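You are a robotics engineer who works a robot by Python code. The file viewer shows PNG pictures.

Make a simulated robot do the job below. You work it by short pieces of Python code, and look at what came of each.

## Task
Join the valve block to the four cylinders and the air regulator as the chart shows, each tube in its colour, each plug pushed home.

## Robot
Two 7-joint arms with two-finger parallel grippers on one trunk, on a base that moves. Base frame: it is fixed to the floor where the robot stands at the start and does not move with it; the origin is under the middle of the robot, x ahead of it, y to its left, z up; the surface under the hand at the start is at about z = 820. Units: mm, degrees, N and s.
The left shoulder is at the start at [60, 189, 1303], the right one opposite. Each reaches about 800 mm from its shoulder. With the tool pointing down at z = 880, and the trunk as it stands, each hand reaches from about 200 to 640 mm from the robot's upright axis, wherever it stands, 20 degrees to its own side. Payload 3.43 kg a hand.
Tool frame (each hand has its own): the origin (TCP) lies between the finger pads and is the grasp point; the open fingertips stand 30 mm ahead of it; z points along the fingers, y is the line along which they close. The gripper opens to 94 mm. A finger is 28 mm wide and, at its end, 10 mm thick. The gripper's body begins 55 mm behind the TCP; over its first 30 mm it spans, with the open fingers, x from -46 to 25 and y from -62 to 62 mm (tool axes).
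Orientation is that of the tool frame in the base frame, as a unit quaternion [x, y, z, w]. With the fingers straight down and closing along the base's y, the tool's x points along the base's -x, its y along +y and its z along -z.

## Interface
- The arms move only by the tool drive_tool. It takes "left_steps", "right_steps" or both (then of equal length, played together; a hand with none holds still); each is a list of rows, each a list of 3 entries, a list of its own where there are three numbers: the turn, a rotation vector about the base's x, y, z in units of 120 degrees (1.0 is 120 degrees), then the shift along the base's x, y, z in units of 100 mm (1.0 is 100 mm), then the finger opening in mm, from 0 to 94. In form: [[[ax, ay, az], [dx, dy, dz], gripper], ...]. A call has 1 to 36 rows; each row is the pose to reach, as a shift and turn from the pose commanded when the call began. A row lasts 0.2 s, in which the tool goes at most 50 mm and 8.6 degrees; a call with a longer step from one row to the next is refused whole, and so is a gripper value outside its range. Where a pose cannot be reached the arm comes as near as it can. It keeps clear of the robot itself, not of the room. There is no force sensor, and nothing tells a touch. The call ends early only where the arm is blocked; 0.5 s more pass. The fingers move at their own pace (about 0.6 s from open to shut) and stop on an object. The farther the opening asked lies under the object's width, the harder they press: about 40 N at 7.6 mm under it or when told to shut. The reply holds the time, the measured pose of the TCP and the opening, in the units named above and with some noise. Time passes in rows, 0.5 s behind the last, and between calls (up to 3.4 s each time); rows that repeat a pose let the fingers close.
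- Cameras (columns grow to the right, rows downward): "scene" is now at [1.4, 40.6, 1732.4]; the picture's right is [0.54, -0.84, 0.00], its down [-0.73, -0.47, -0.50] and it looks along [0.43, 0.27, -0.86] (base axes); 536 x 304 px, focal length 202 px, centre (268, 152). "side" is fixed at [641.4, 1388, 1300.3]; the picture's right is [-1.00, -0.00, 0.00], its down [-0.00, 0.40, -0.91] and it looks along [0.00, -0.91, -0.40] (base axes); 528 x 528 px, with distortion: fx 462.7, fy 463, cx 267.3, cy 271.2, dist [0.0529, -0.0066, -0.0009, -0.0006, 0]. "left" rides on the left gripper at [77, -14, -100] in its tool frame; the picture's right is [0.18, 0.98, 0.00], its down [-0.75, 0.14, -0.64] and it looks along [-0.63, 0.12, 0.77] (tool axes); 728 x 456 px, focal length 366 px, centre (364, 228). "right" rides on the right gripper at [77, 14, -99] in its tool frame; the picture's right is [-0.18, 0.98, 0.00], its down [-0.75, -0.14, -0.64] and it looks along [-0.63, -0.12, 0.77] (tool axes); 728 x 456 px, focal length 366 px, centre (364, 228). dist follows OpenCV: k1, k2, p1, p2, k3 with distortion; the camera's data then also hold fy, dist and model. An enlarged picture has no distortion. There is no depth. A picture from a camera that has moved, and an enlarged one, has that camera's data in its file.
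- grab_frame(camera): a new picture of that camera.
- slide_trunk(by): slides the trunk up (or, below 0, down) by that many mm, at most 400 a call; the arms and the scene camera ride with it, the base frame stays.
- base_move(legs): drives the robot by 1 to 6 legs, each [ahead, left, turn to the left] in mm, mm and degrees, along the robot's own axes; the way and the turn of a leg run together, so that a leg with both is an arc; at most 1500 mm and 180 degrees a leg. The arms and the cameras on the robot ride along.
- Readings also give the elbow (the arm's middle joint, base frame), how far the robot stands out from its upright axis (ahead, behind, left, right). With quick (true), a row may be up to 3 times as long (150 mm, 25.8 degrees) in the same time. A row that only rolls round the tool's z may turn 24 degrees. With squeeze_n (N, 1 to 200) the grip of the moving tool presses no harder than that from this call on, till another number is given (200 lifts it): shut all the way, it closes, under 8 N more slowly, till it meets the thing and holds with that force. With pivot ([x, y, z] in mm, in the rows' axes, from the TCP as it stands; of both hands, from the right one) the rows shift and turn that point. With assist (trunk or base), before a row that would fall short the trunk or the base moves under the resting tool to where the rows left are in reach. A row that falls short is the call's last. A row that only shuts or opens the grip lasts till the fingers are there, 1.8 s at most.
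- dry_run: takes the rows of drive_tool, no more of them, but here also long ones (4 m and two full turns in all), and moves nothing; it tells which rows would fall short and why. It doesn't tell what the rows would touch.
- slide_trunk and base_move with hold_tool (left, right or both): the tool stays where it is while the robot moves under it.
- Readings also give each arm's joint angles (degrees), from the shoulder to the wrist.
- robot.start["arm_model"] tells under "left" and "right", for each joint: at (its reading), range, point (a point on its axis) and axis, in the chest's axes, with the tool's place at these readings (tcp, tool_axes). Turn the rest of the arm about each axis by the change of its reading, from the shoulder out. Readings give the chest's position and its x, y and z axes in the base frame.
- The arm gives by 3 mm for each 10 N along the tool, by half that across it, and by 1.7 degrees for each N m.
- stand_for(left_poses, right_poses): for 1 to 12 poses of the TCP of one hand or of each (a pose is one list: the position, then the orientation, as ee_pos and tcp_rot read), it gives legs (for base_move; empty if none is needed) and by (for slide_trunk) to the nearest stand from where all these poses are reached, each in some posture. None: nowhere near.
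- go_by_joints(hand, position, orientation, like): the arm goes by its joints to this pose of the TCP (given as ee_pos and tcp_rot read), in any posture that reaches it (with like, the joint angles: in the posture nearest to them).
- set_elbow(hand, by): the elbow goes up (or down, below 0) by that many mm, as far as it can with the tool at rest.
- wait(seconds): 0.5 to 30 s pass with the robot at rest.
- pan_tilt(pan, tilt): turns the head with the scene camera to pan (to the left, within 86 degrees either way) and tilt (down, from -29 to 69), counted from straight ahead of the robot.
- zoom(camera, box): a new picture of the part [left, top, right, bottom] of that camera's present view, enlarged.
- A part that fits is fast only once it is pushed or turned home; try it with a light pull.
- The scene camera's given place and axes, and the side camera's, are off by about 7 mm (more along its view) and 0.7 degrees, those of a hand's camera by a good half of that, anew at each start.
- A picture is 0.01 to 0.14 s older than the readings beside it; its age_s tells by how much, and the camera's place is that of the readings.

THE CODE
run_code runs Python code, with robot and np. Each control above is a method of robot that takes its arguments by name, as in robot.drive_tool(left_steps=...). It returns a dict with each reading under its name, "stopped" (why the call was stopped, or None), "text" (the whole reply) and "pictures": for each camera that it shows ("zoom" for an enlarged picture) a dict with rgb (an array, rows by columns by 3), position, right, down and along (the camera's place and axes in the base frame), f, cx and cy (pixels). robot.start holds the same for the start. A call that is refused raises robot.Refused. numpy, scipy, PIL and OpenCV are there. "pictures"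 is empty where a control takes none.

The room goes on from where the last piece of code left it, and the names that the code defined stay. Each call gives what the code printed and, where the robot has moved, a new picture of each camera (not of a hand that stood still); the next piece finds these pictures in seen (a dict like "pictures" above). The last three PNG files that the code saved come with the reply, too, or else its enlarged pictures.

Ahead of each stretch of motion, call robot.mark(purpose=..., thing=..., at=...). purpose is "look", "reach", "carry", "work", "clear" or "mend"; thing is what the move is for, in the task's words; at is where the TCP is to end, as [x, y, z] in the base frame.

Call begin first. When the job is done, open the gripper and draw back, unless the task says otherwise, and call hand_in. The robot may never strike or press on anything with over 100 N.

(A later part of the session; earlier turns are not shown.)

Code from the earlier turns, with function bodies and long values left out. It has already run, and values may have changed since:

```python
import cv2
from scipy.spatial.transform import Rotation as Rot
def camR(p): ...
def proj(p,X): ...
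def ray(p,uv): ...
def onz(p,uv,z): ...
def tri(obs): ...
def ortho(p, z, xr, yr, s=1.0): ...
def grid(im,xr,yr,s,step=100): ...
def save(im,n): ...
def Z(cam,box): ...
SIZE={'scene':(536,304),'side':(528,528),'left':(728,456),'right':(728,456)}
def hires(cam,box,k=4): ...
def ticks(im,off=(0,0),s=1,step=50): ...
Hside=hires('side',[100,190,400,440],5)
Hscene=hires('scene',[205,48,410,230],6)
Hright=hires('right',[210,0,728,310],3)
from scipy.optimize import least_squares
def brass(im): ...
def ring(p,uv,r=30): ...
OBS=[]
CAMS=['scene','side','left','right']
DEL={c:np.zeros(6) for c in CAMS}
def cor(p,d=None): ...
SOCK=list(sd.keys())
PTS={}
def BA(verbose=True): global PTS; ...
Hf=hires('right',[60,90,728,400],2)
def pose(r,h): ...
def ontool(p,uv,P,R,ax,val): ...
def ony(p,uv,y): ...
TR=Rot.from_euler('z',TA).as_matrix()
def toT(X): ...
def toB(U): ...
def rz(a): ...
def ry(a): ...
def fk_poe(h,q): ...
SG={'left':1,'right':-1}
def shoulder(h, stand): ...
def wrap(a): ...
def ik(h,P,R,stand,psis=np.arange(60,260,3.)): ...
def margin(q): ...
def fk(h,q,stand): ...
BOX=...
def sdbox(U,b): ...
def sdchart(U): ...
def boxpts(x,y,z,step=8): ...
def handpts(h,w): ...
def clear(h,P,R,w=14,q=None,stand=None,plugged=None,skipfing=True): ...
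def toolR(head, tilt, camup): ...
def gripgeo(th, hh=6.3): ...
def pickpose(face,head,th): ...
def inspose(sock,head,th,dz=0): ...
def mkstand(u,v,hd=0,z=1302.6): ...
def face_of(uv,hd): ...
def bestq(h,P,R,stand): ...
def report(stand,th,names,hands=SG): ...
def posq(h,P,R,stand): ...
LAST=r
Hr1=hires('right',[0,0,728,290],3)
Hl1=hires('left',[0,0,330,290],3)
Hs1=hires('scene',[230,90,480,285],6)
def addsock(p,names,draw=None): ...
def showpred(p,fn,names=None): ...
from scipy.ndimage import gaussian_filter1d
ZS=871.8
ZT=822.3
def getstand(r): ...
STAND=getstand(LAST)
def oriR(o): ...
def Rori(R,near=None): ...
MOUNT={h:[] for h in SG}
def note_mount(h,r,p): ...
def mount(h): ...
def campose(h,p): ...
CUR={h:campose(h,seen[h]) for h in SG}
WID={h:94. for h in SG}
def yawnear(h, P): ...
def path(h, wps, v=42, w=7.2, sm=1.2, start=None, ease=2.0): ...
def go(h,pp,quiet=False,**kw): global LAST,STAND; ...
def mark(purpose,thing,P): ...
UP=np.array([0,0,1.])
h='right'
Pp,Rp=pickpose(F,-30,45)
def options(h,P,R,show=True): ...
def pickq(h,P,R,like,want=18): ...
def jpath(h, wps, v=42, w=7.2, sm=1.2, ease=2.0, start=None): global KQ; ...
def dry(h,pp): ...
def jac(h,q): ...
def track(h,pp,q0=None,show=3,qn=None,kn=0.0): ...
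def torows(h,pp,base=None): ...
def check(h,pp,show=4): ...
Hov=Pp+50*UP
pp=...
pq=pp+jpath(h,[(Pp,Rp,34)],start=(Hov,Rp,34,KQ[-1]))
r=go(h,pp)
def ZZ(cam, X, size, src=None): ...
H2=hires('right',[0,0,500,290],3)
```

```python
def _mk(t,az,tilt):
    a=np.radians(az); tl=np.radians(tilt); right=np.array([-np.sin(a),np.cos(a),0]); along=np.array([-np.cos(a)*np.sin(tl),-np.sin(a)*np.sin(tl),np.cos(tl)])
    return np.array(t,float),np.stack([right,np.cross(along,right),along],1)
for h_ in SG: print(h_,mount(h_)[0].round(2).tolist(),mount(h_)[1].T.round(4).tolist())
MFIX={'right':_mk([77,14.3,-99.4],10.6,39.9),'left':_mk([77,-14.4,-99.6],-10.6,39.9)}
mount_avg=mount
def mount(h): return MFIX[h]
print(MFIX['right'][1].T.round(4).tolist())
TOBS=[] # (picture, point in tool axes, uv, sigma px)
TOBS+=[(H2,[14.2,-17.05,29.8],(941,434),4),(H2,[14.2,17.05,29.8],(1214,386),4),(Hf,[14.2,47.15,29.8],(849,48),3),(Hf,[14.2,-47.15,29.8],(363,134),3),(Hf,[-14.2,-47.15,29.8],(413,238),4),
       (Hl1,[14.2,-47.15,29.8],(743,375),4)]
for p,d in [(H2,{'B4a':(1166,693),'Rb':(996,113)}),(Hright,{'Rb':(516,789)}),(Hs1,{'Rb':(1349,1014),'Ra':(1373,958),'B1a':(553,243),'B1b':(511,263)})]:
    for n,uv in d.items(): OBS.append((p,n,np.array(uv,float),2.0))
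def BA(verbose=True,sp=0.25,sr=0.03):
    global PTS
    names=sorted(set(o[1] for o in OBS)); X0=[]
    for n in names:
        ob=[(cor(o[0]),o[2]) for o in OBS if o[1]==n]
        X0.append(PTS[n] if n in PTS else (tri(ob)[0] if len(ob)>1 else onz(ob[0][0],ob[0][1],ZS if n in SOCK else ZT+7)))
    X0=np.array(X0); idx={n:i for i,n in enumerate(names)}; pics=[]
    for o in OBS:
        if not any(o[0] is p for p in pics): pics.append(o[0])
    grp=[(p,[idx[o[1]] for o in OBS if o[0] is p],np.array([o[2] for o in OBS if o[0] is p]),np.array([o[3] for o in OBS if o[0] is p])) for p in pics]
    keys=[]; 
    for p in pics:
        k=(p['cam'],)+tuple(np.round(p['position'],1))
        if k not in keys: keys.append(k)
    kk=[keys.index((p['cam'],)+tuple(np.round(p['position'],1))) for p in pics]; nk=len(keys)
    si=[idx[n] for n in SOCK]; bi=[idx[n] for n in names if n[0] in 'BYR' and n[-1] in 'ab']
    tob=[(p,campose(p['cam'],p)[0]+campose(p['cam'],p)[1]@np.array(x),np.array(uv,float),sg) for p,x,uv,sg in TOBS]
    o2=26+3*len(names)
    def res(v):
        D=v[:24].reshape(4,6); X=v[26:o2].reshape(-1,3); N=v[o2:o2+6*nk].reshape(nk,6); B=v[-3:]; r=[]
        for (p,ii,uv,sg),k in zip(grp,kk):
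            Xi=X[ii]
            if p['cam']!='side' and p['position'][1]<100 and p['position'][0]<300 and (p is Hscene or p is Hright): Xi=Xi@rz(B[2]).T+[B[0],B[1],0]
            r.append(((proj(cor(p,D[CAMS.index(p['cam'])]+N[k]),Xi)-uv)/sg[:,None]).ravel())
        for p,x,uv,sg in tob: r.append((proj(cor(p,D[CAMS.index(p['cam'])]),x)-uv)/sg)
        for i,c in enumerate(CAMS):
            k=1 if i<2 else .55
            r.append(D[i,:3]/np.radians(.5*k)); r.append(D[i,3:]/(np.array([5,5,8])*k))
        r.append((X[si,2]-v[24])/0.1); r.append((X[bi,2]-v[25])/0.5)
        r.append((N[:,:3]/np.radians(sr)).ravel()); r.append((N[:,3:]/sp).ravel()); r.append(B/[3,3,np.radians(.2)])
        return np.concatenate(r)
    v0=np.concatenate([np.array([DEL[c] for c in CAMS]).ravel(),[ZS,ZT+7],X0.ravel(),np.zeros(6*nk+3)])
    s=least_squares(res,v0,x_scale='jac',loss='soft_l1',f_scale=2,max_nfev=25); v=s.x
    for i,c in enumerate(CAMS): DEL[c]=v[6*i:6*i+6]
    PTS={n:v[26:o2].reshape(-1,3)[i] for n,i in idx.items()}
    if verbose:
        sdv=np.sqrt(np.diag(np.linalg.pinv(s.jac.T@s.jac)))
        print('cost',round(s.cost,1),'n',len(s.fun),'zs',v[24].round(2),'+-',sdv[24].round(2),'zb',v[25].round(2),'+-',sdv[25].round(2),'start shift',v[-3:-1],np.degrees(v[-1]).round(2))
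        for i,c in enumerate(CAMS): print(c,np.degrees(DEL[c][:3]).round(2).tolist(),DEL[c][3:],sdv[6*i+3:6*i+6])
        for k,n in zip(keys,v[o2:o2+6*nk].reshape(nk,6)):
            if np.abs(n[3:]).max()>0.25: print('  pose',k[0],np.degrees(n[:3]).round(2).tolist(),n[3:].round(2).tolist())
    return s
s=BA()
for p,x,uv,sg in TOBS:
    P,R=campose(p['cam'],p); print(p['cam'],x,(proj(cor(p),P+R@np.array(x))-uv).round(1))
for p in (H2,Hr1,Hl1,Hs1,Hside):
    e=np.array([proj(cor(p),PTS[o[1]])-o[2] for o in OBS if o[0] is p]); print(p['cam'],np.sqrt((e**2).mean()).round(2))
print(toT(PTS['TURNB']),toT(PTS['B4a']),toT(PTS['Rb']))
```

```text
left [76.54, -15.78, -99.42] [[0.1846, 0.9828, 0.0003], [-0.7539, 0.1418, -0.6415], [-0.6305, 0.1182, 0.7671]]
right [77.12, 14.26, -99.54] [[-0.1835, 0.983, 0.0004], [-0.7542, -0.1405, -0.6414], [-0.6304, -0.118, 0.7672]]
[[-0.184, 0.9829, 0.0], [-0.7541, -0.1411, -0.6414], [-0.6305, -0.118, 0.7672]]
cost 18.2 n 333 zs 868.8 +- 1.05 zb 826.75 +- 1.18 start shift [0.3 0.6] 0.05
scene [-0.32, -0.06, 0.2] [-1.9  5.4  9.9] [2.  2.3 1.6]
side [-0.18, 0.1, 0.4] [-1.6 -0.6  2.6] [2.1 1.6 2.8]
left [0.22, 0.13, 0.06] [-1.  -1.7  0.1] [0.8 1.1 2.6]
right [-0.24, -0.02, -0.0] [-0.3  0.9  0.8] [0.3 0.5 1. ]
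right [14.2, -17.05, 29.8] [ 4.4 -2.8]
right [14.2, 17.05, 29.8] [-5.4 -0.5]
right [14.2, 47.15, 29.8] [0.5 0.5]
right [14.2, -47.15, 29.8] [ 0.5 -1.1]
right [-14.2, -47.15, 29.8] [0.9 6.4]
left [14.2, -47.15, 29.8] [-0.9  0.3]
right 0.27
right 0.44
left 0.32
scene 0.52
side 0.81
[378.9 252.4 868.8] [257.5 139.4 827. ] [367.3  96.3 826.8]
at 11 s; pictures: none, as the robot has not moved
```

```python
from scipy.ndimage import map_coordinates
TOBS=[(p,[x[0],x[1]+0.6*np.sign(x[1]),x[2]],uv,sg) for p,x,uv,sg in TOBS]
s=BA()
PR_,PLEN=7.0,28.0
def perp(a):
    e=np.cross(a,[0,0,1.]) if abs(a[2])<.9 else np.cross(a,[1.,0,0]); e/=np.linalg.norm(e); return e,np.cross(a,e)
def outline(c,face,a,r=None,L=None,n=14):
    # points on the silhouette of the plug's barrel, and their outward directions in the picture
    r=PR_ if r is None else r; L=PLEN if L is None else L
    o=c['position']-face; o=o-a*(o@a); d=np.linalg.norm(o); e1=o/d; e2=np.cross(a,e1); t=np.arccos(r/d)
    X=[];N=[]
    for sg in (1,-1):
        m=np.cos(t)*e1+sg*np.sin(t)*e2
        for s_ in np.linspace(1.5,L-1.5,n): X.append(face-a*s_+r*m); N.append(m)
    for s_,dirn in ((0,1),(L,-1)):
        cen=face-a*s_; vis=(c['position']-cen)@a*dirn>0
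        for ph in np.radians([-62,-52,-42,42,52,62]):
            m=(-1 if vis else 1)*np.cos(ph)*e1+np.sin(ph)*e2; X.append(cen+r*m); N.append(np.cross(a,m))
    X=np.array(X); N=np.array(N); uv=proj(c,X); nn=proj(c,X+0.05*N)-uv
    nn[2*n:]=nn[2*n:,::-1]*[1,-1]; nn/=np.linalg.norm(nn,axis=1)[:,None]
    cen=proj(c,face-a*L/2); nn*=np.sign(((uv-cen)*nn).sum(1))[:,None]
    return uv,nn
def chroma(p):
    if '_ch' not in p:
        im=cv2.GaussianBlur(p['rgb'].astype(np.float32),(0,0),0.8); p['_ch']=(im.max(2)-im.min(2))/(im.max(2)*0.5+60)
    return p['_ch']
def fit_plug(pics,face,a,zfix=None,flat=False,dims=False,rng=(3,1.5,.8,.6),draw='fit.png',prior=None):
    face=np.array(face,float); a=np.array(a,float)/np.linalg.norm(a); rl=[PR_,PLEN]; cs_=[cor(p) for p in pics]
    for rg in rng:
        E=[]
        for p,c in zip(pics,cs_):
            uv,nn=outline(c,face,a,*rl); sc=c['f']/((face-c['position'])@c['along']); t=np.arange(-rg*sc-2,rg*sc+2,.25)
            pts=uv[:,None]+t[None,:,None]*nn[:,None]; pr=map_coordinates(chroma(p),[pts[...,1],pts[...,0]],order=1,mode='nearest')
            g=-gaussian_filter1d(pr,4,axis=1,order=1); k=g.argmax(1); gm=g.max(1)
            ok=(gm>0.35*np.percentile(gm,75))&(k>1)&(k<len(t)-2)&(gm>0.004)
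            E.append((pts[np.arange(len(k)),k],ok,sc))
        e1,e2=perp(a); f0,a0,rl0=face.copy(),a.copy(),list(rl)
        def unp(v):
            aa=a0+e1*v[3]/20+e2*v[4]/20; return f0+v[:3],aa/np.linalg.norm(aa),[rl0[0]+v[5],rl0[1]+v[6]]
        def res(v):
            f,aa,r2=unp(v); r=[]
            for c,(e,ok,sc) in zip(cs_,E):
                uv,nn=outline(c,f,aa,*r2); r.append((((e-uv)*nn).sum(1))[ok]/0.6)
            r.append(v[:5]/8); r.append(v[5:]/(3 if dims else 1e-3))
            if zfix is not None: r.append([(f[2]-zfix)/0.01])
            if flat: r.append([aa[2]/1e-3])
            if prior is not None: r.append(prior(f,aa))
            return np.concatenate(r)
        s=least_squares(res,np.zeros(7),loss='cauchy',f_scale=1.5); face,a,rl=unp(s.x)
    if draw:
        tiles=[]
        for p,c,(e,ok,sc) in zip(pics,cs_,E):
            im=p['rgb'].copy(); uv,nn=outline(c,face,a,*rl)
            for x,y,o in zip(uv,e,ok):
                cv2.circle(im,tuple(np.round(x).astype(int).tolist()),1,(255,0,255) if o else (0,255,255),-1)
            cv2.drawMarker(im,tuple(np.round(proj(c,face+10*a)).astype(int).tolist()),(0,255,0),0,9,1)
            tiles.append(cv2.resize(im,(int(im.shape[1]*456/im.shape[0]),456)))
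        save(np.concatenate(tiles,1),draw)
    n=sum(int(ok.sum()) for e,ok,sc in E)
    return face,a,rl,(n,round(float(np.median(np.abs(s.fun[:n]))*.6),2))
def hd_of(a): t=a@TR; return np.degrees(np.arctan2(t[1],t[0]))
def dirT(hd): return TR@np.array([np.cos(np.radians(hd)),np.sin(np.radians(hd)),0])
zb=np.mean([PTS[n][2] for n in PTS if n[-1] in 'ab'])
a0=dirT(-30); f0=PTS['B4a']+36*a0
zh=ZZ('right',f0-14*a0,55)
for kw in [dict(zfix=zb,flat=True,dims=True),dict(flat=True),dict()]:
    f,a,rl,qq=fit_plug([zh],f0,a0,**kw); print(toT(f),round(hd_of(a),1),a[2].round(3),np.round(rl,2).tolist(),qq)
# same plug shape, seen near by the side camera
zs_=Z('side',[240,370,328,458]); zs_=dict(zs_); zs_['cam']='side'
fy=onz(cor(Hside),(815,1143),zb); ay=fy-onz(cor(Hside),(938,1143),zb); print(np.linalg.norm(ay))
f2,a2,rl,qq=fit_plug([zs_],fy,ay,zfix=zb,flat=True,dims=True,draw='fit2.png'); print(toT(f2),hd_of(a2),np.round(rl,2).tolist(),qq)
```

```text
cost 16.5 n 333 zs 870.55 +- 1.05 zb 828.51 +- 1.17 start shift [0.2 0.6] 0.05
scene [-0.32, -0.06, 0.19] [-2.3  5.   8.2] [2.  2.3 1.6]
side [-0.17, 0.09, 0.39] [-0.7 -2.1  2.3] [2.1 1.6 2.8]
left [0.19, 0.12, 0.03] [-1.2 -1.6 -1.1] [0.8 1.1 2.6]
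right [-0.26, -0.01, -0.01] [-0.3  1.3 -1. ] [0.3 0.5 1. ]
[288.  123.4 828.5] -27.7 -0.0 [6.95, 27.69] (40, 0.25)
[288.5 123.2 826.6] -27.7 -0.0 [7.0, 28.0] (40, 0.34)
[288.6 123.3 823.2] -27.2 -0.187 [7.0, 28.0] (40, 0.41)
35.980654234240234
[ 408.2 1062.8  828.5] -7.049057215401654 [6.79, 27.9] (40, 0.24)
at 11 s; pictures: fit.png, fit2.png
```

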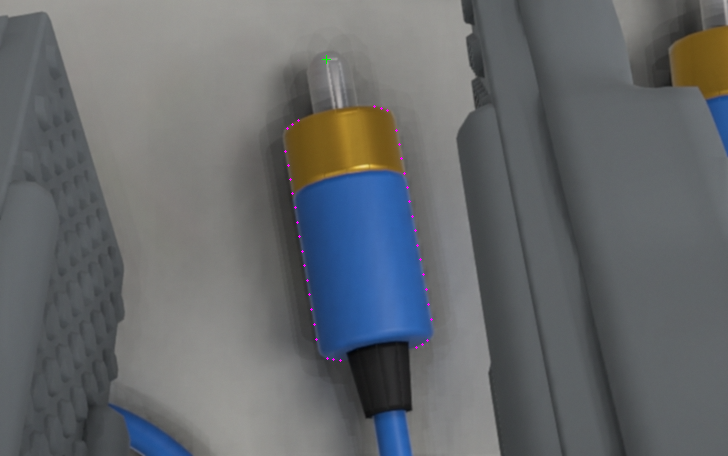

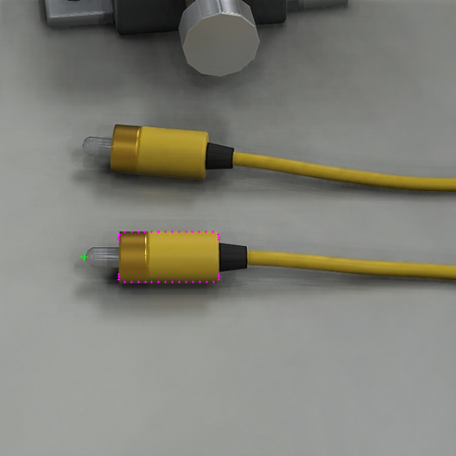

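```python
ZP=827.5; ZT=820.5; ZS=870.5
for k,b in list(BOX.items()):
    if k!='wall': BOX[k]=(b[0],b[1],b[2],b[3],b[4]-1.5,b[5]-1.5)
def gripgeo(th,hh=7.6):
    t=np.radians(th); a=np.array([np.cos(t),0,np.sin(t)]); up=np.array([np.sin(t),0,-np.cos(t)])
    return np.array([-14.5,0,30])+up*hh+a*(29*np.cos(t)+2.5), a
f,a,rl,qq=fit_plug([zh],f0,a0,zfix=ZP,flat=True,draw=None)
Pp,Rp=pickpose(f,hd_of(a),45); print(toT(Pp),toT(CUR[h][0]))
pp=jpath(h,[(Pp+20*UP,Rp,34),(Pp,Rp,32)],v=20,sm=0.4,ease=1.5); pp+=[pp[-1],(Pp,Rp,0)]
dry(h,pp)
mark('reach','blue tube plug',Pp)
r=go(h,pp)
P,R=CUR[h]; print('C0 z',(P+R@[-14.5,0,30])[2])
zg=ZZ('right',f-14*a,60)
f1,a1,rl,qq=fit_plug([zg],f,a,flat=True); print(toT(f1),hd_of(a1),qq,'in tool',(f1-P)@R,(a1@R).round(3).tolist(),gripgeo(45))
zsd=ZZ('side',f-14*a,100)
```

```text
[258.2 139.  851.4] [260.2 141.1 903.2]
DRY: every row is in reach
t 12.5 at [258.  137.3 853.8] err [-0.2 -1.8  2.4] [0.03, -0.05, 0.02] grip 12.1 q [65.0, 60.5, 59.8, 61.7, 143.9, 46.8, -1.6] chest z 1301.4 ["right joints allow a turn about the tool's z of: [180.0, -180.0]"]
C0 z 822.3261183753807
[287.5 121.6 827.8] -27.89409828740894 (22, 0.69) in tool [ 5.2  0.2 42. ] [0.707, 0.004, 0.708] (array([ 7.1,  0. , 40.9]), array([0.7, 0. , 0.7]))
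at 13 s; pictures: scene, right, side, fit.png
```

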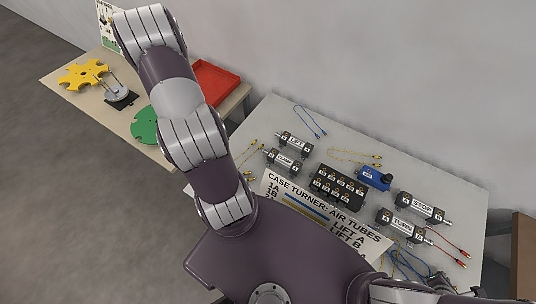

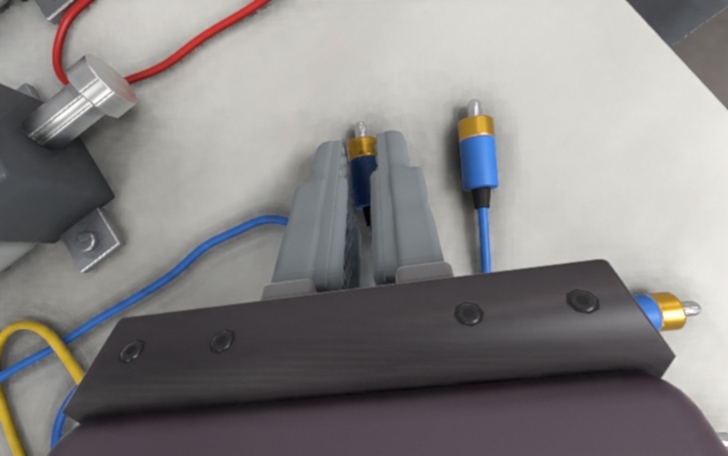

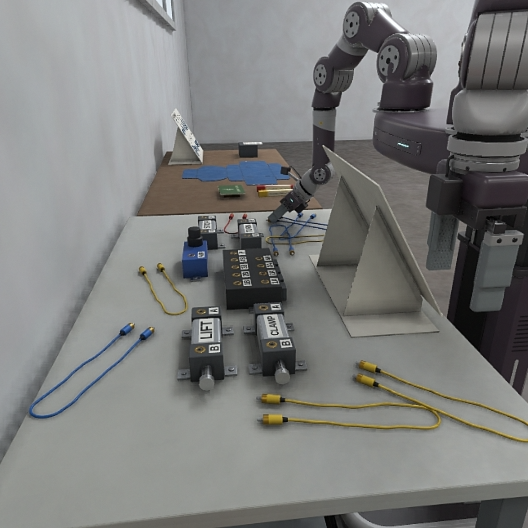

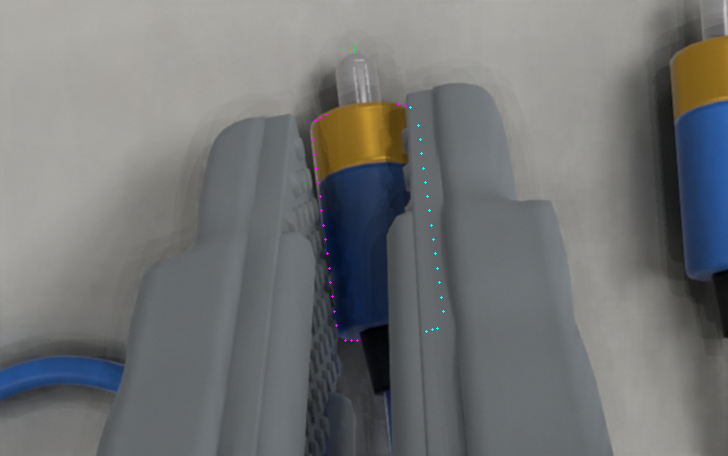

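```python
H3=hires('right',[0,0,560,290],3)
showpred(H3,'p1.png')
f4,a4,rl,qq=fit_plug([ZZ('right',PTS['B4b']+22*a,50)],PTS['B4b']+36*a,a,flat=True,dims=True,zfix=ZP); print(toT(f4),hd_of(a4),rl,qq)
print('reading',toT(pose(r,h)[0]),'camera',toT(CUR[h][0]))
for m in MOUNT['right']: print(m[0].round(2).tolist(),(Rot.from_matrix(MFIX['right'][1]).inv()*m[1]).as_rotvec(degrees=True).round(2).tolist())
```

```text
[266.2  79.6 827.5] -32.18095828303224 [np.float64(6.991678862988019), np.float64(27.74766353772755)] (39, 0.2)
reading [258.5 138.2 853.4] camera [258.  137.3 853.8]
[77.6, 13.3, -98.8] [0.03, -0.02, -0.04]
[76.44, 15.31, -99.68] [-0.03, -0.08, -0.01]
[77.33, 14.17, -100.16] [0.02, 0.09, -0.06]
[77.56, 15.37, -99.45] [-0.16, 0.02, 0.03]
at 13 s; pictures: p1.png, fit.png
```

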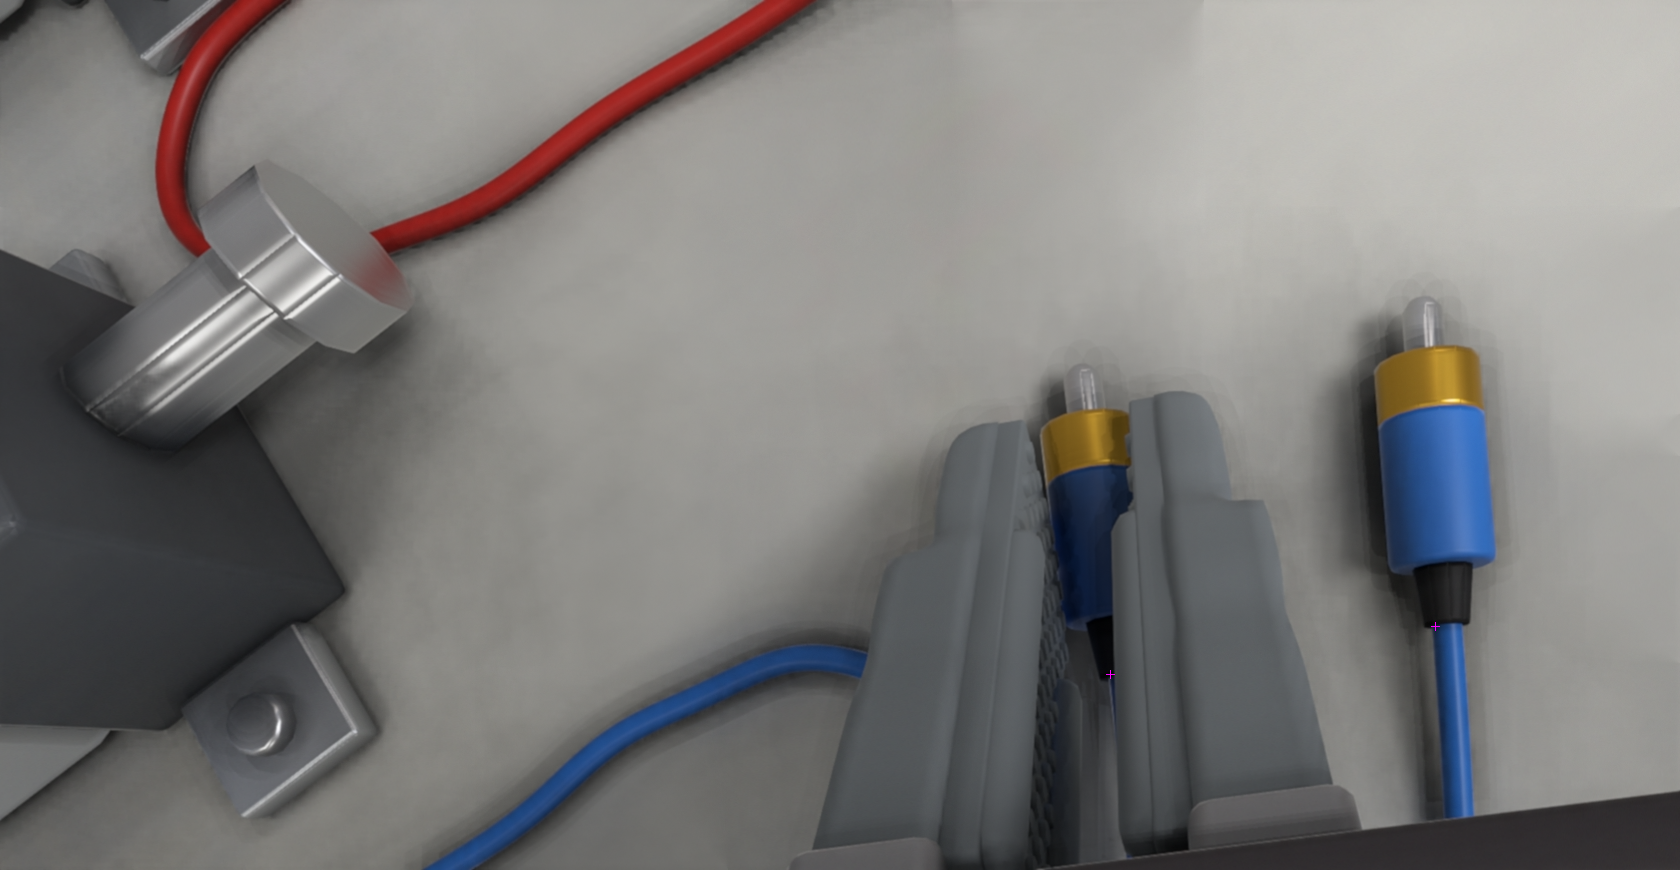

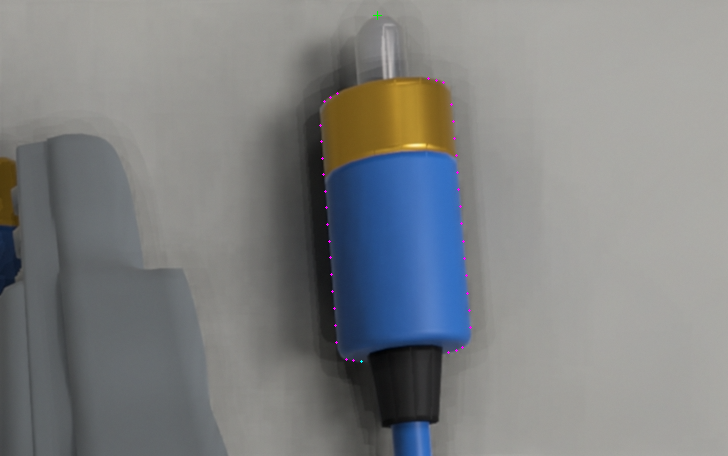

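```python
pairs={'pin':((1384,402),(1424,296)),'screw':((499,758),(257,723)),'rodtop':((517,337),(266,161)),'rodbot':((569,473),(353,352)),'blockcorner':((553,650),(343,590)),'foot':((492,831),(247,817)),'foot2':((522,680),(301,624)),'collarL':((1351,459),(1376,372)),'bodyR':((1442,594),(1494,556))}
c2,c3=cor(H2),cor(H3)
for n,(u2,u3) in pairs.items():
    X,e=tri([(c2,u2),(c3,u3)]); print(n,toT(X),[np.round(proj(c,X)-u,1).tolist() for c,u in ((c2,u2),(c3,u3))], 'at z827.5',toT(onz(c2,u2,827.5))[:2],toT(onz(c3,u3,827.5))[:2])
print(toT(c2['position']),toT(c3['position']))
```

```text
pin [272.6  77.8 836.3] [[4.0, 0.5], [-5.4, -0.7]] at z827.5 [274.6  75.6] [274.3  73.9]
screw [327.7 251.2 829. ] [[0.1, -1.7], [-0.2, 2.2]] at z827.5 [328.1 252.3] [328.9 252.2]
rodtop [375.1 190.9 854.9] [[1.3, -2.6], [-1.7, 3.4]] at z827.5 [396.3 199.8] [405.9 203.1]
rodbot [359.6 203.1 838. ] [[1.3, -3.4], [-1.8, 4.4]] at z827.5 [365.8 207.3] [369.1 207.7]
blockcorner [342.2 233.6 820.8] [[0.2, -1.3], [-0.3, 1.6]] at z827.5 [338.6 230.7] [337.9 229.2]
foot [317.8 262.2 826.4] [[-0.1, -1.4], [-0.0, 1.8]] at z827.5 [317.2 261.7] [317.5 261.2]
foot2 [340.7 241.7 822.4] [[0.3, -2.2], [-0.5, 2.8]] at z827.5 [337.8 239.4] [337.6 237.8]
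collarL [268.7  87.7 833.2] [[3.7, 0.2], [-5.0, -0.3]] at z827.5 [270.1  86.7] [269.6  85.4]
bodyR [239.7  94.4 848.2] [[3.3, 2.6], [-4.5, -3.7]] at z827.5 [240.6  89.7] [239.6  88.2]
[ 238.6  137.5 1029.1] [236.2 132.9 979.5]
at 13 s; pictures: none, as the robot has not moved
```

```python
def meas(h,r,p):
    P1,R1=pose(r,h); P2,R2=campose(h,p); return (P1+P2)/2,Rot.from_matrix([R1,R2]).mean().as_matrix()
def go(h,pp,gain=None,quiet=False,**kw):
    global LAST,STAND
    base=CUR[h]; far=np.linalg.norm(pp[-1][0]-base[0])>120 or Rot.from_matrix(pp[-1][1]@base[1].T).magnitude()>0.3
    n=len(pp); k=int(np.ceil(n/36)); cuts=[int(round(n*i/k)) for i in range(k+1)]; bad=False
    for i,j in zip(cuts[:-1],cuts[1:]):
        r=robot.drive_tool(**{h+'_steps':torows(h,pp[i:j],base)},**kw); base=pp[j-1][:2]
        if r['stopped']: print('STOPPED',r['stopped']); bad=True; break
    LAST=r; STAND=getstand(r); WID[h]=pp[-1][2]
    p=robot.grab_frame(camera=h)['pictures'][h]; note_mount(h,r,p); Pm,Rm=meas(h,r,p)
    e=Pm-base[0]; er=Rot.from_matrix(Rm@base[1].T).as_rotvec()
    g=(0.55 if far else 0.25) if gain is None else gain
    if bad or np.linalg.norm(e)>8: g=1
    CUR[h]=(base[0]+g*e,Rot.from_rotvec(er*(g if g in (0,1) else max(g,.5))).as_matrix()@base[1])
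    extra=[l for l in r['text'].split('\n') if not l.startswith(('time_s','left_','right_','trunk travel','robot x','stands','chest','head')) and 'allow a turn' not in l]
    if not quiet: print('t',r['time_s'],'at',toT(CUR[h][0]),'err',e@TR,np.degrees(er@TR).round(2).tolist(),'grip',r[h+'_gripper_width'],'q',np.round(r[h+'_joint angles']),'chest z',STAND[3],extra)
    return r
def own(p):
    # a hand picture with the tracked pose in place of the noisy one
    h=p['cam']; P,R=CUR[h]; t,Rm=MFIX[h]; q=dict(p); q['position']=P+R@t; q['right'],q['down'],q['along']=(R@Rm).T; return q
CUR[h]=(toB([258.2,138.5,852.6]),CUR[h][1])
Rtop=toolR(-15,45,True)
pp=jpath(h,[(toB([250,143,940]),CUR[h][1],0),(toB([240,190,1390]),Rtop,0)],v=36)
check(h,pp); dry(h,pp);
```

```text
0 [257. 139. 861.] [ 40. -21. -28.] [ 65.  58.  60.  63. 144.  47.  -2.] ('body', (48, 'table'))
4 [249. 148. 987.] [ 40. -20. -26.] [ 67.  28.  63.  87. 139.  44.   1.] ('arm', (134, 'chest'))
8 [ 246.  162. 1121.] [ 42. -17. -23.] [ 67.   5.  50. 110. 123.  36.  17.] ('arm', (144, 'chest'))
12 [ 243.  176. 1256.] [ 43. -14. -19.] [ 68.  -3.  20. 127.  87.  32.  55.] ('arm', (201, 'chest'))
16 [ 240.  189. 1382.] [ 43. -12. -15.] [ 69.  -7.  -0. 125.  53.  46.  94.] ('arm', (264, 'chest'))
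17 [ 240.  190. 1390.] [ 43. -12. -15.] [ 69.  -7.  -1. 124.  51.  47.  95.] ('arm', (268, 'chest'))
rows 18 min margin 8 worst (48, 0, ('body', (48, 'table')))
DRY: every row is in reach
at 13 s; pictures: scene, side
```

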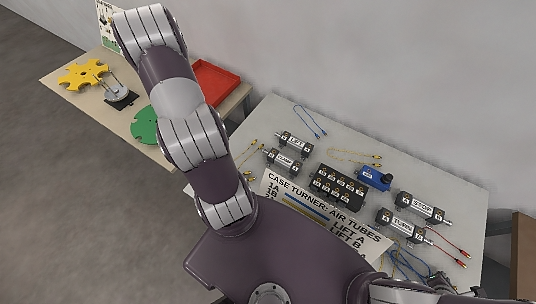

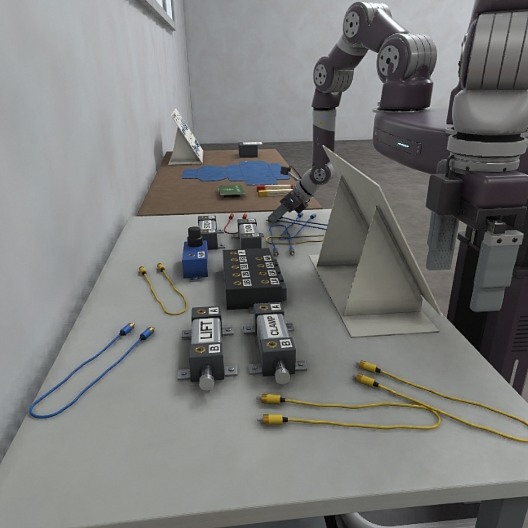

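```python
pp=jpath(h,[(toB([250,143,940]),CUR[h][1],0),(toB([245,190,1420]),Rtop,0)],v=36)
dry(h,pp)
mark('carry','blue tube',pp[-1][0])
r=go(h,pp)
z1=Z('side',[150,0,430,280]); z2=Z('side',[255,190,345,280])
```

```text
DRY: every row is in reach
t 17.3 at [ 243.8  190.  1419.8] err [-2.2 -0.  -0.4] [-0.14, 0.11, -0.18] grip 12.1 q [ 68.  -8.  -2. 119.  47.  50. 102.] chest z 1301.0 []
at 18 s; pictures: scene, right, side, 174_zoom.png, 175_zoom.png
```

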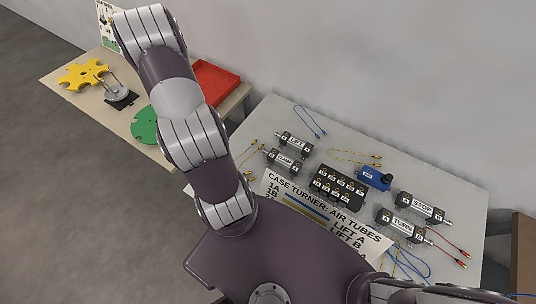

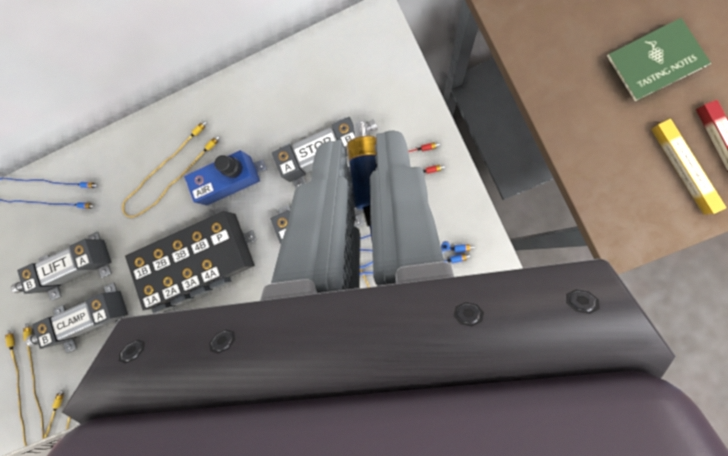

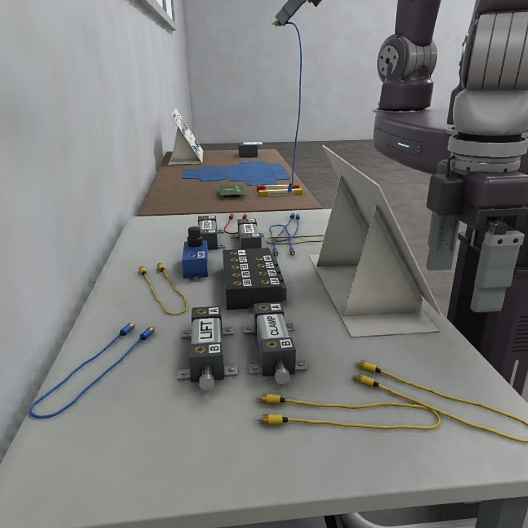

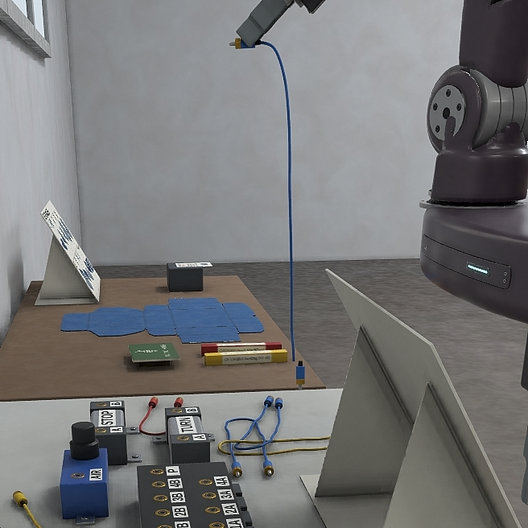

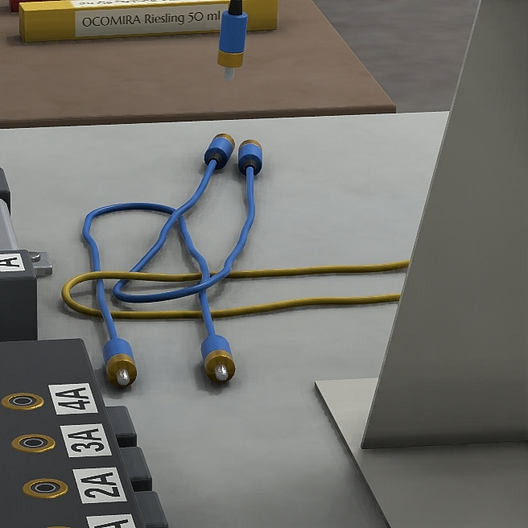

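```python
zs=dict(Z('side',[270,160,330,220])); zs['cam']='side'
HOLD={'right':(np.array([5.2,0.1,42.0]),np.array([0.7071,0,0.7071]))}
def inspose(sock,head,h='right',dz=0,hold=None):
    f,a=HOLD[h] if hold is None else hold
    R=toolR(head,np.degrees(np.arctan2(a[0],a[2])),False); d=R@a
    R=Rot.from_rotvec(np.cross(d,-UP)).as_matrix()@R
    return PTS[sock]+[0,0,dz]-R@f,R
for hd in (30,45,60,75,90):
    print('heading',hd); options(h,*inspose('TURNA',hd))
for hd in (45,60,75):
    print('top',hd); options(h,toB([240,690,1370]),toolR(hd,45,False))
```

```text
heading 30
   (1, 1, 1) [ 37.  64.  32.  96. 123.  51. 166.] psi 192 m 4 (3, 'turn')
   (1, 1, -1) [  37.   35.   89.   47.  105.   42. -169.] psi 172 m 3 (3, 'turn')
   (-1, -1, 1) [ 37.  41.  75.  61. -69. -44.   3.] psi 178 m 20 (3, 'turn')
   (-1, -1, -1) [ 37.  60.  40.  91. -59. -50. -12.] psi 190 m 55 (3, 'turn')
heading 45
   (1, 1, 1) [ 39.  73.  14.  99. 102.  46. 172.] psi 186 m 0 (3, 'turn')
   (1, 1, -1) [  39.   42.   82.   43.   82.   45. -160.] psi 166 m 10 (3, 'turn')
   (-1, -1, 1) [ 39.  55.  50.  73. -86. -45.   3.] psi 178 m 45 (3, 'turn')
   (-1, -1, -1) [ 39.  62.  35.  84. -82. -45.  -3.] psi 182 m 60 (3, 'turn')
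heading 60
   (1, 1, -1) [  39.   57.   51.   60.   70.   48. -164.] psi 168 m 7 (3, 'turn')
   (-1, -1, 1) [  39.   63.   38.   72. -106.  -47.   11.] psi 172 m 57 (3, 'turn')
heading 75
   (1, 1, -1) [  37.   78.    9.   81.   58.   50. -166.] psi 168 m 5 (3, 'turn')
   (-1, -1, 1) [  37.   72.   22.   72. -123.  -52.   17.] psi 166 m 41 (3, 'turn')
heading 90
   (-1, -1, 1) [  35.   79.   15.   64. -137.  -60.   21.] psi 158 m 27 (3, 'turn')
top 45
top 60
top 75
at 22 s; pictures: 177_zoom.png
```

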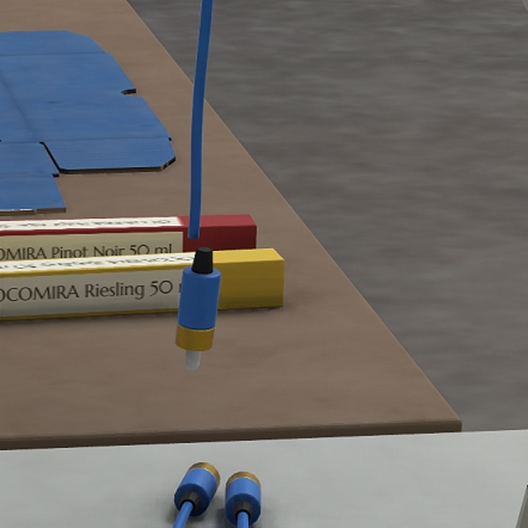

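```python
def onv(p,uv,v):
    o,d=ray(cor(p),uv); o2=toT(o); d2=d@TR; return o2+d2*(v-o2[1])/d2[1]
print('tip',onv(zs,(193,370),212))
sd_=dict(seen['side']); sd_['cam']='side'; print('line',onv(sd_,(300,100),212),onv(sd_,(297,160),212))
def hang(Q,hd,z,tilt=45,off=72): return (toB([Q[0],Q[1],z])+off*dirT(hd),toolR(hd,tilt,True),0)
pp=jpath(h,[hang((262,370),20,1400,50),hang((275,520),50,1385,50),hang((272,690),78,1375,50)],v=30,ease=5,sm=2)
check(h,pp); dry(h,pp);
```

```text
tip [224.3 212.  911.3]
line [ 206.3  212.  1205.3] [ 211.2  212.  1039.3]
0 [ 245.  193. 1420.] [ 44. -11. -15.] [ 68.  -8.  -2. 119.  47.  51. 102.] ('arm', (288, 'chest'))
4 [ 272.  258. 1413.] [47. -3. -3.] [ 60. -12.  -1. 125.  51.  52.  97.] ('arm', (263, 'chest'))
8 [ 313.  368. 1403.] [47. 13. 15.] [ 42. -16.   0. 130.  56.  50.  91.] ('arm', (251, 'chest'))
12 [ 325.  484. 1393.] [41. 29. 35.] [ 21. -18.   1. 133.  59.  47.  89.] ('arm', (251, 'chest'))
16 [ 315.  601. 1384.] [30. 40. 54.] [ -3. -15.   3. 132.  61.  42.  89.] ('arm', (238, 'chest'))
20 [ 296.  714. 1378.] [16. 47. 71.] [-23.  -7.   3. 124.  63.  39.  88.] ('arm', (220, 'chest'))
24 [ 287.  760. 1375.] [10. 49. 78.] [-30.  -2.   3. 120.  64.  39.  88.] ('arm', (213, 'chest'))
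rows 25 min margin 0 worst (213, 23, ('arm', (213, 'chest')))
DRY: every row is in reach
at 26 s; pictures: scene, side
```

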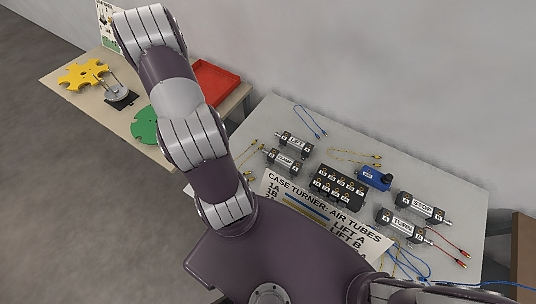

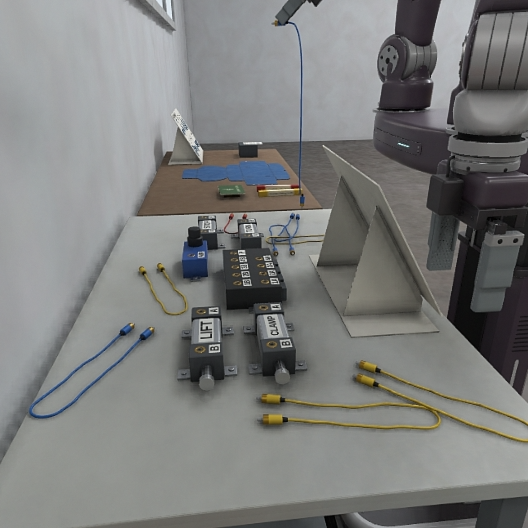

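```python
def jpath(h,wps,v=42,w=7.2,box=2.5,start=None):
    # wps: (P,R,width[,like[,speed]]); straight legs at even pace, then averaged over `box` rows in time
    P0,R0=CUR[h] if start is None else start[:2]; w0=WID[h] if start is None else start[2]
    q0=pickq(h,P0,R0,LAST[h+'_joint angles'] if start is None else start[3],0); K=[(P0,R0,w0,q0,v)]
    for wp in wps: K.append((wp[0],wp[1],wp[2],pickq(h,wp[0],wp[1],wp[3] if len(wp)>3 and wp[3] is not None else K[-1][3]),wp[4] if len(wp)>4 else v))
    Ps=[P0]; Qs=[Rot.from_matrix(R0).as_quat()]; Ws=[w0]
    for a,b in zip(K[:-1],K[1:]):
        rel=Rot.from_matrix(b[1]@a[1].T); small=rel.magnitude()<np.radians(25) and np.abs(a[3]-b[3])[4:].max()<120
        def Rat(t): return Rot.from_rotvec(rel.as_rotvec()*t)*Rot.from_matrix(a[1]) if small else Rot.from_matrix(fk(h,a[3]+(b[3]-a[3])*t,STAND)[1])
        tt=np.linspace(0,1,25); RR=Rot.concatenate([Rat(t) for t in tt])
        dt=np.maximum(np.maximum(np.linalg.norm(b[0]-a[0])/24/b[4],np.degrees((RR[1:]*RR[:-1].inv()).magnitude())/w),0.3/24); T=np.r_[0,np.cumsum(dt)]
        n=int(np.ceil(10*T[-1]))
        for i in range(1,n+1):
            t=np.interp(i/n*T[-1],T,tt); qq=Rat(t).as_quat(); qq=qq if qq@Qs[-1]>0 else -qq
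            Ps.append(a[0]+(b[0]-a[0])*t); Qs.append(qq); Ws.append(a[2]+(b[2]-a[2])*t)
    D=np.c_[Ps,Qs,Ws]; k=max(1,int(round(box*10)))
    E=np.concatenate([np.repeat(D[:1],k-1,0),D,np.repeat(D[-1:],k-1,0)]); D=np.stack([np.convolve(E[:,i],np.ones(k)/k,'valid') for i in range(8)],1)
    n=int(np.ceil((len(D)-1)/10)); out=np.stack([np.interp(np.arange(1,n+1)/n*(len(D)-1),np.arange(len(D)),D[:,i]) for i in range(8)],1)
    pp=[(o[:3],Rot.from_quat(o[3:7]).as_matrix(),float(np.clip(o[7],0,94))) for o in out]; pp[-1]=K[-1][:3]
    global KQ; KQ=[k[3] for k in K]
    return pp
def hang(Q,hd,z,tilt=45,off=48): return (toB([Q[0],Q[1],z])+off*dirT(hd),toolR(hd,tilt,True),0)
pa=jpath(h,[hang((275,370),15,1400,50),hang((280,520),45,1390,50),hang((264,700),72,1370,50)],v=36,box=7.1)
check(h,pa); dry(h,pa); qa=track(h,pa,show=0)[-1]
Pi,Ri=inspose('TURNA',60,dz=35); qi=pickq(h,Pi,Ri,[39,60,40,75,-106,-47,11])
def midq(t): return qa+(qi-qa)*t
pb=jpath(h,[(toB([277,660,1300]),toolR(66,50,True),0),(Pi+60*UP,Ri,0,qi),(Pi,Ri,0,qi,20)],v=30,box=4,start=pa[-1]+(qa,))
check(h,pa+pb,show=3); dry(h,pa+pb);
```

```text
0 [ 245.  192. 1420.] [ 44. -11. -15.] [ 68.  -8.  -2. 119.  47.  51. 102.] ('arm', (288, 'chest'))
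4 [ 266.  245. 1414.] [46. -5. -6.] [ 62. -12.  -1. 124.  50.  51.  98.] ('arm', (266, 'chest'))
8 [ 304.  363. 1403.] [48. 11. 12.] [ 43. -18.  -0. 132.  55.  49.  93.] ('arm', (245, 'chest'))
12 [ 315.  497. 1393.] [41. 29. 35.] [ 18. -18.  -3. 137.  59.  45.  91.] ('arm', (244, 'chest'))
16 [ 299.  632. 1382.] [28. 42. 56.] [-11. -14.  -2. 135.  62.  38.  91.] ('arm', (225, 'chest'))
20 [ 283.  724. 1372.] [18. 47. 69.] [-28.  -6.  -0. 129.  66.  34.  89.] ('arm', (207, 'chest'))
23 [ 279.  746. 1370.] [15. 48. 72.] [-31.  -4.  -0. 127.  66.  33.  89.] ('arm', (203, 'chest'))
rows 24 min margin 0 worst (203, 23, ('arm', (203, 'chest')))
DRY: every row is in reach
0 [ 245.  192. 1420.] [ 44. -11. -15.] [ 68.  -8.  -2. 119.  47.  51. 102.] ('arm', (288, 'chest'))
3 [ 258.  226. 1416.] [45. -8. -9.] [ 65. -11.  -2. 123.  49.  51.  99.] ('arm', (273, 'chest'))
6 [ 286.  298. 1409.] [48.  2.  2.] [ 54. -15.  -1. 128.  53.  50.  95.] ('arm', (252, 'chest'))
9 [ 310.  396. 1400.] [47. 15. 18.] [ 37. -18.  -2. 134.  56.  48.  92.] ('arm', (245, 'chest'))
12 [ 315.  497. 1393.] [41. 29. 35.] [ 18. -18.  -3. 137.  59.  45.  91.] ('arm', (244, 'chest'))
15 [ 304.  599. 1385.] [32. 39. 51.] [ -4. -16.  -2. 137.  61.  40.  91.] ('arm', (231, 'chest'))
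18 [ 289.  688. 1376.] [22. 45. 64.] [-21. -10.  -1. 132.  64.  35.  90.] ('arm', (215, 'chest'))
21 [ 281.  736. 1371.] [17. 47. 71.] [-30.  -5.  -0. 128.  66.  33.  89.] ('arm', (205, 'chest'))
24 [ 279.  743. 1367.] [16. 47. 72.] [-31.  -4.   0. 128.  67.  33.  88.] ('arm', (201, 'chest'))
27 [ 278.  700. 1333.] [18. 47. 69.] [-23.  -8.   5. 134.  77.  34.  72.] ('arm', (177, 'chest'))
30 [ 281.  649. 1289.] [19. 39. 72.] [-16.  -9.   9. 138.  75.  32.  61.] ('arm', (155, 'chest'))
33 [ 289.  619. 1258.] [18. 25. 85.] [-18.  -4.   5. 139.  50.  22.  70.] ('fing', (142, 'chart'))
36 [ 298.  588. 1228.] [19. 12. 99.] [-21.   2.   1. 141.  15.  14.  88.] ('fing', (129, 'chart'))
39 [ 307.  557. 1197.] [ 23.   2. 116.] [-22.   3.  10. 139. -46.  10. 131.] ('fing', (117, 'chart'))
42 [ 317.  526. 1165.] [ 28.  -4. 134.] [-20. -13.  44. 123. -86.  13. 149.] ('body', (92, 'chart'))
45 [ 326.  493. 1133.] [ 33.  -4. 155.] [ -12.  -18.   63.  116. -134.   15.  169.] ('cam', (56, 'chart'))
48 [ 336.  460. 1100.] [ 37.   1. 177.] [   1.  -18.   84.  115. -164.    1.  172.] ('arm', (4, 'chest'))
51 [ 346.  427. 1066.] [  37.   12. -161.] [ 20. -12.  82.  97. -51. -29.  16.] ('cam', (20, 'chart'))
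54 [ 356.  393. 1032.] [  32.   25. -140.] [ 33.  11.  71.  85. -85. -39.  16.] ('body', (85, 'chart'))
57 [364. 366. 994.] [  24.   37. -123.] [  39.   33.   60.   72. -109.  -47.   21.] ('fing', (93, 'turn'))
60 [365. 360. 949.] [  22.   39. -120.] [  39.   45.   57.   63. -112.  -49.   20.] ('fing', (48, 'turn'))
62 [365. 360. 939.] [  23.   39. -120.] [  39.   47.   57.   61. -112.  -49.   19.] ('fing', (38, 'turn'))
rows 63 min margin 0 worst (0, 50, ('cam', (0, 'chart')))
DRY: right hand would fall short: row 27, 28, 29, 30, 31, 32, 33, 34, 35, 36 (row 27: joint 2, 7 at its end (1 is at the shoulder); short by 9.0 mm and 4.0 degrees; another posture of the arm reaches the last pose; with assist the robot looks for a place from which the rows are in reach)
at 32 s; pictures: scene, side
```

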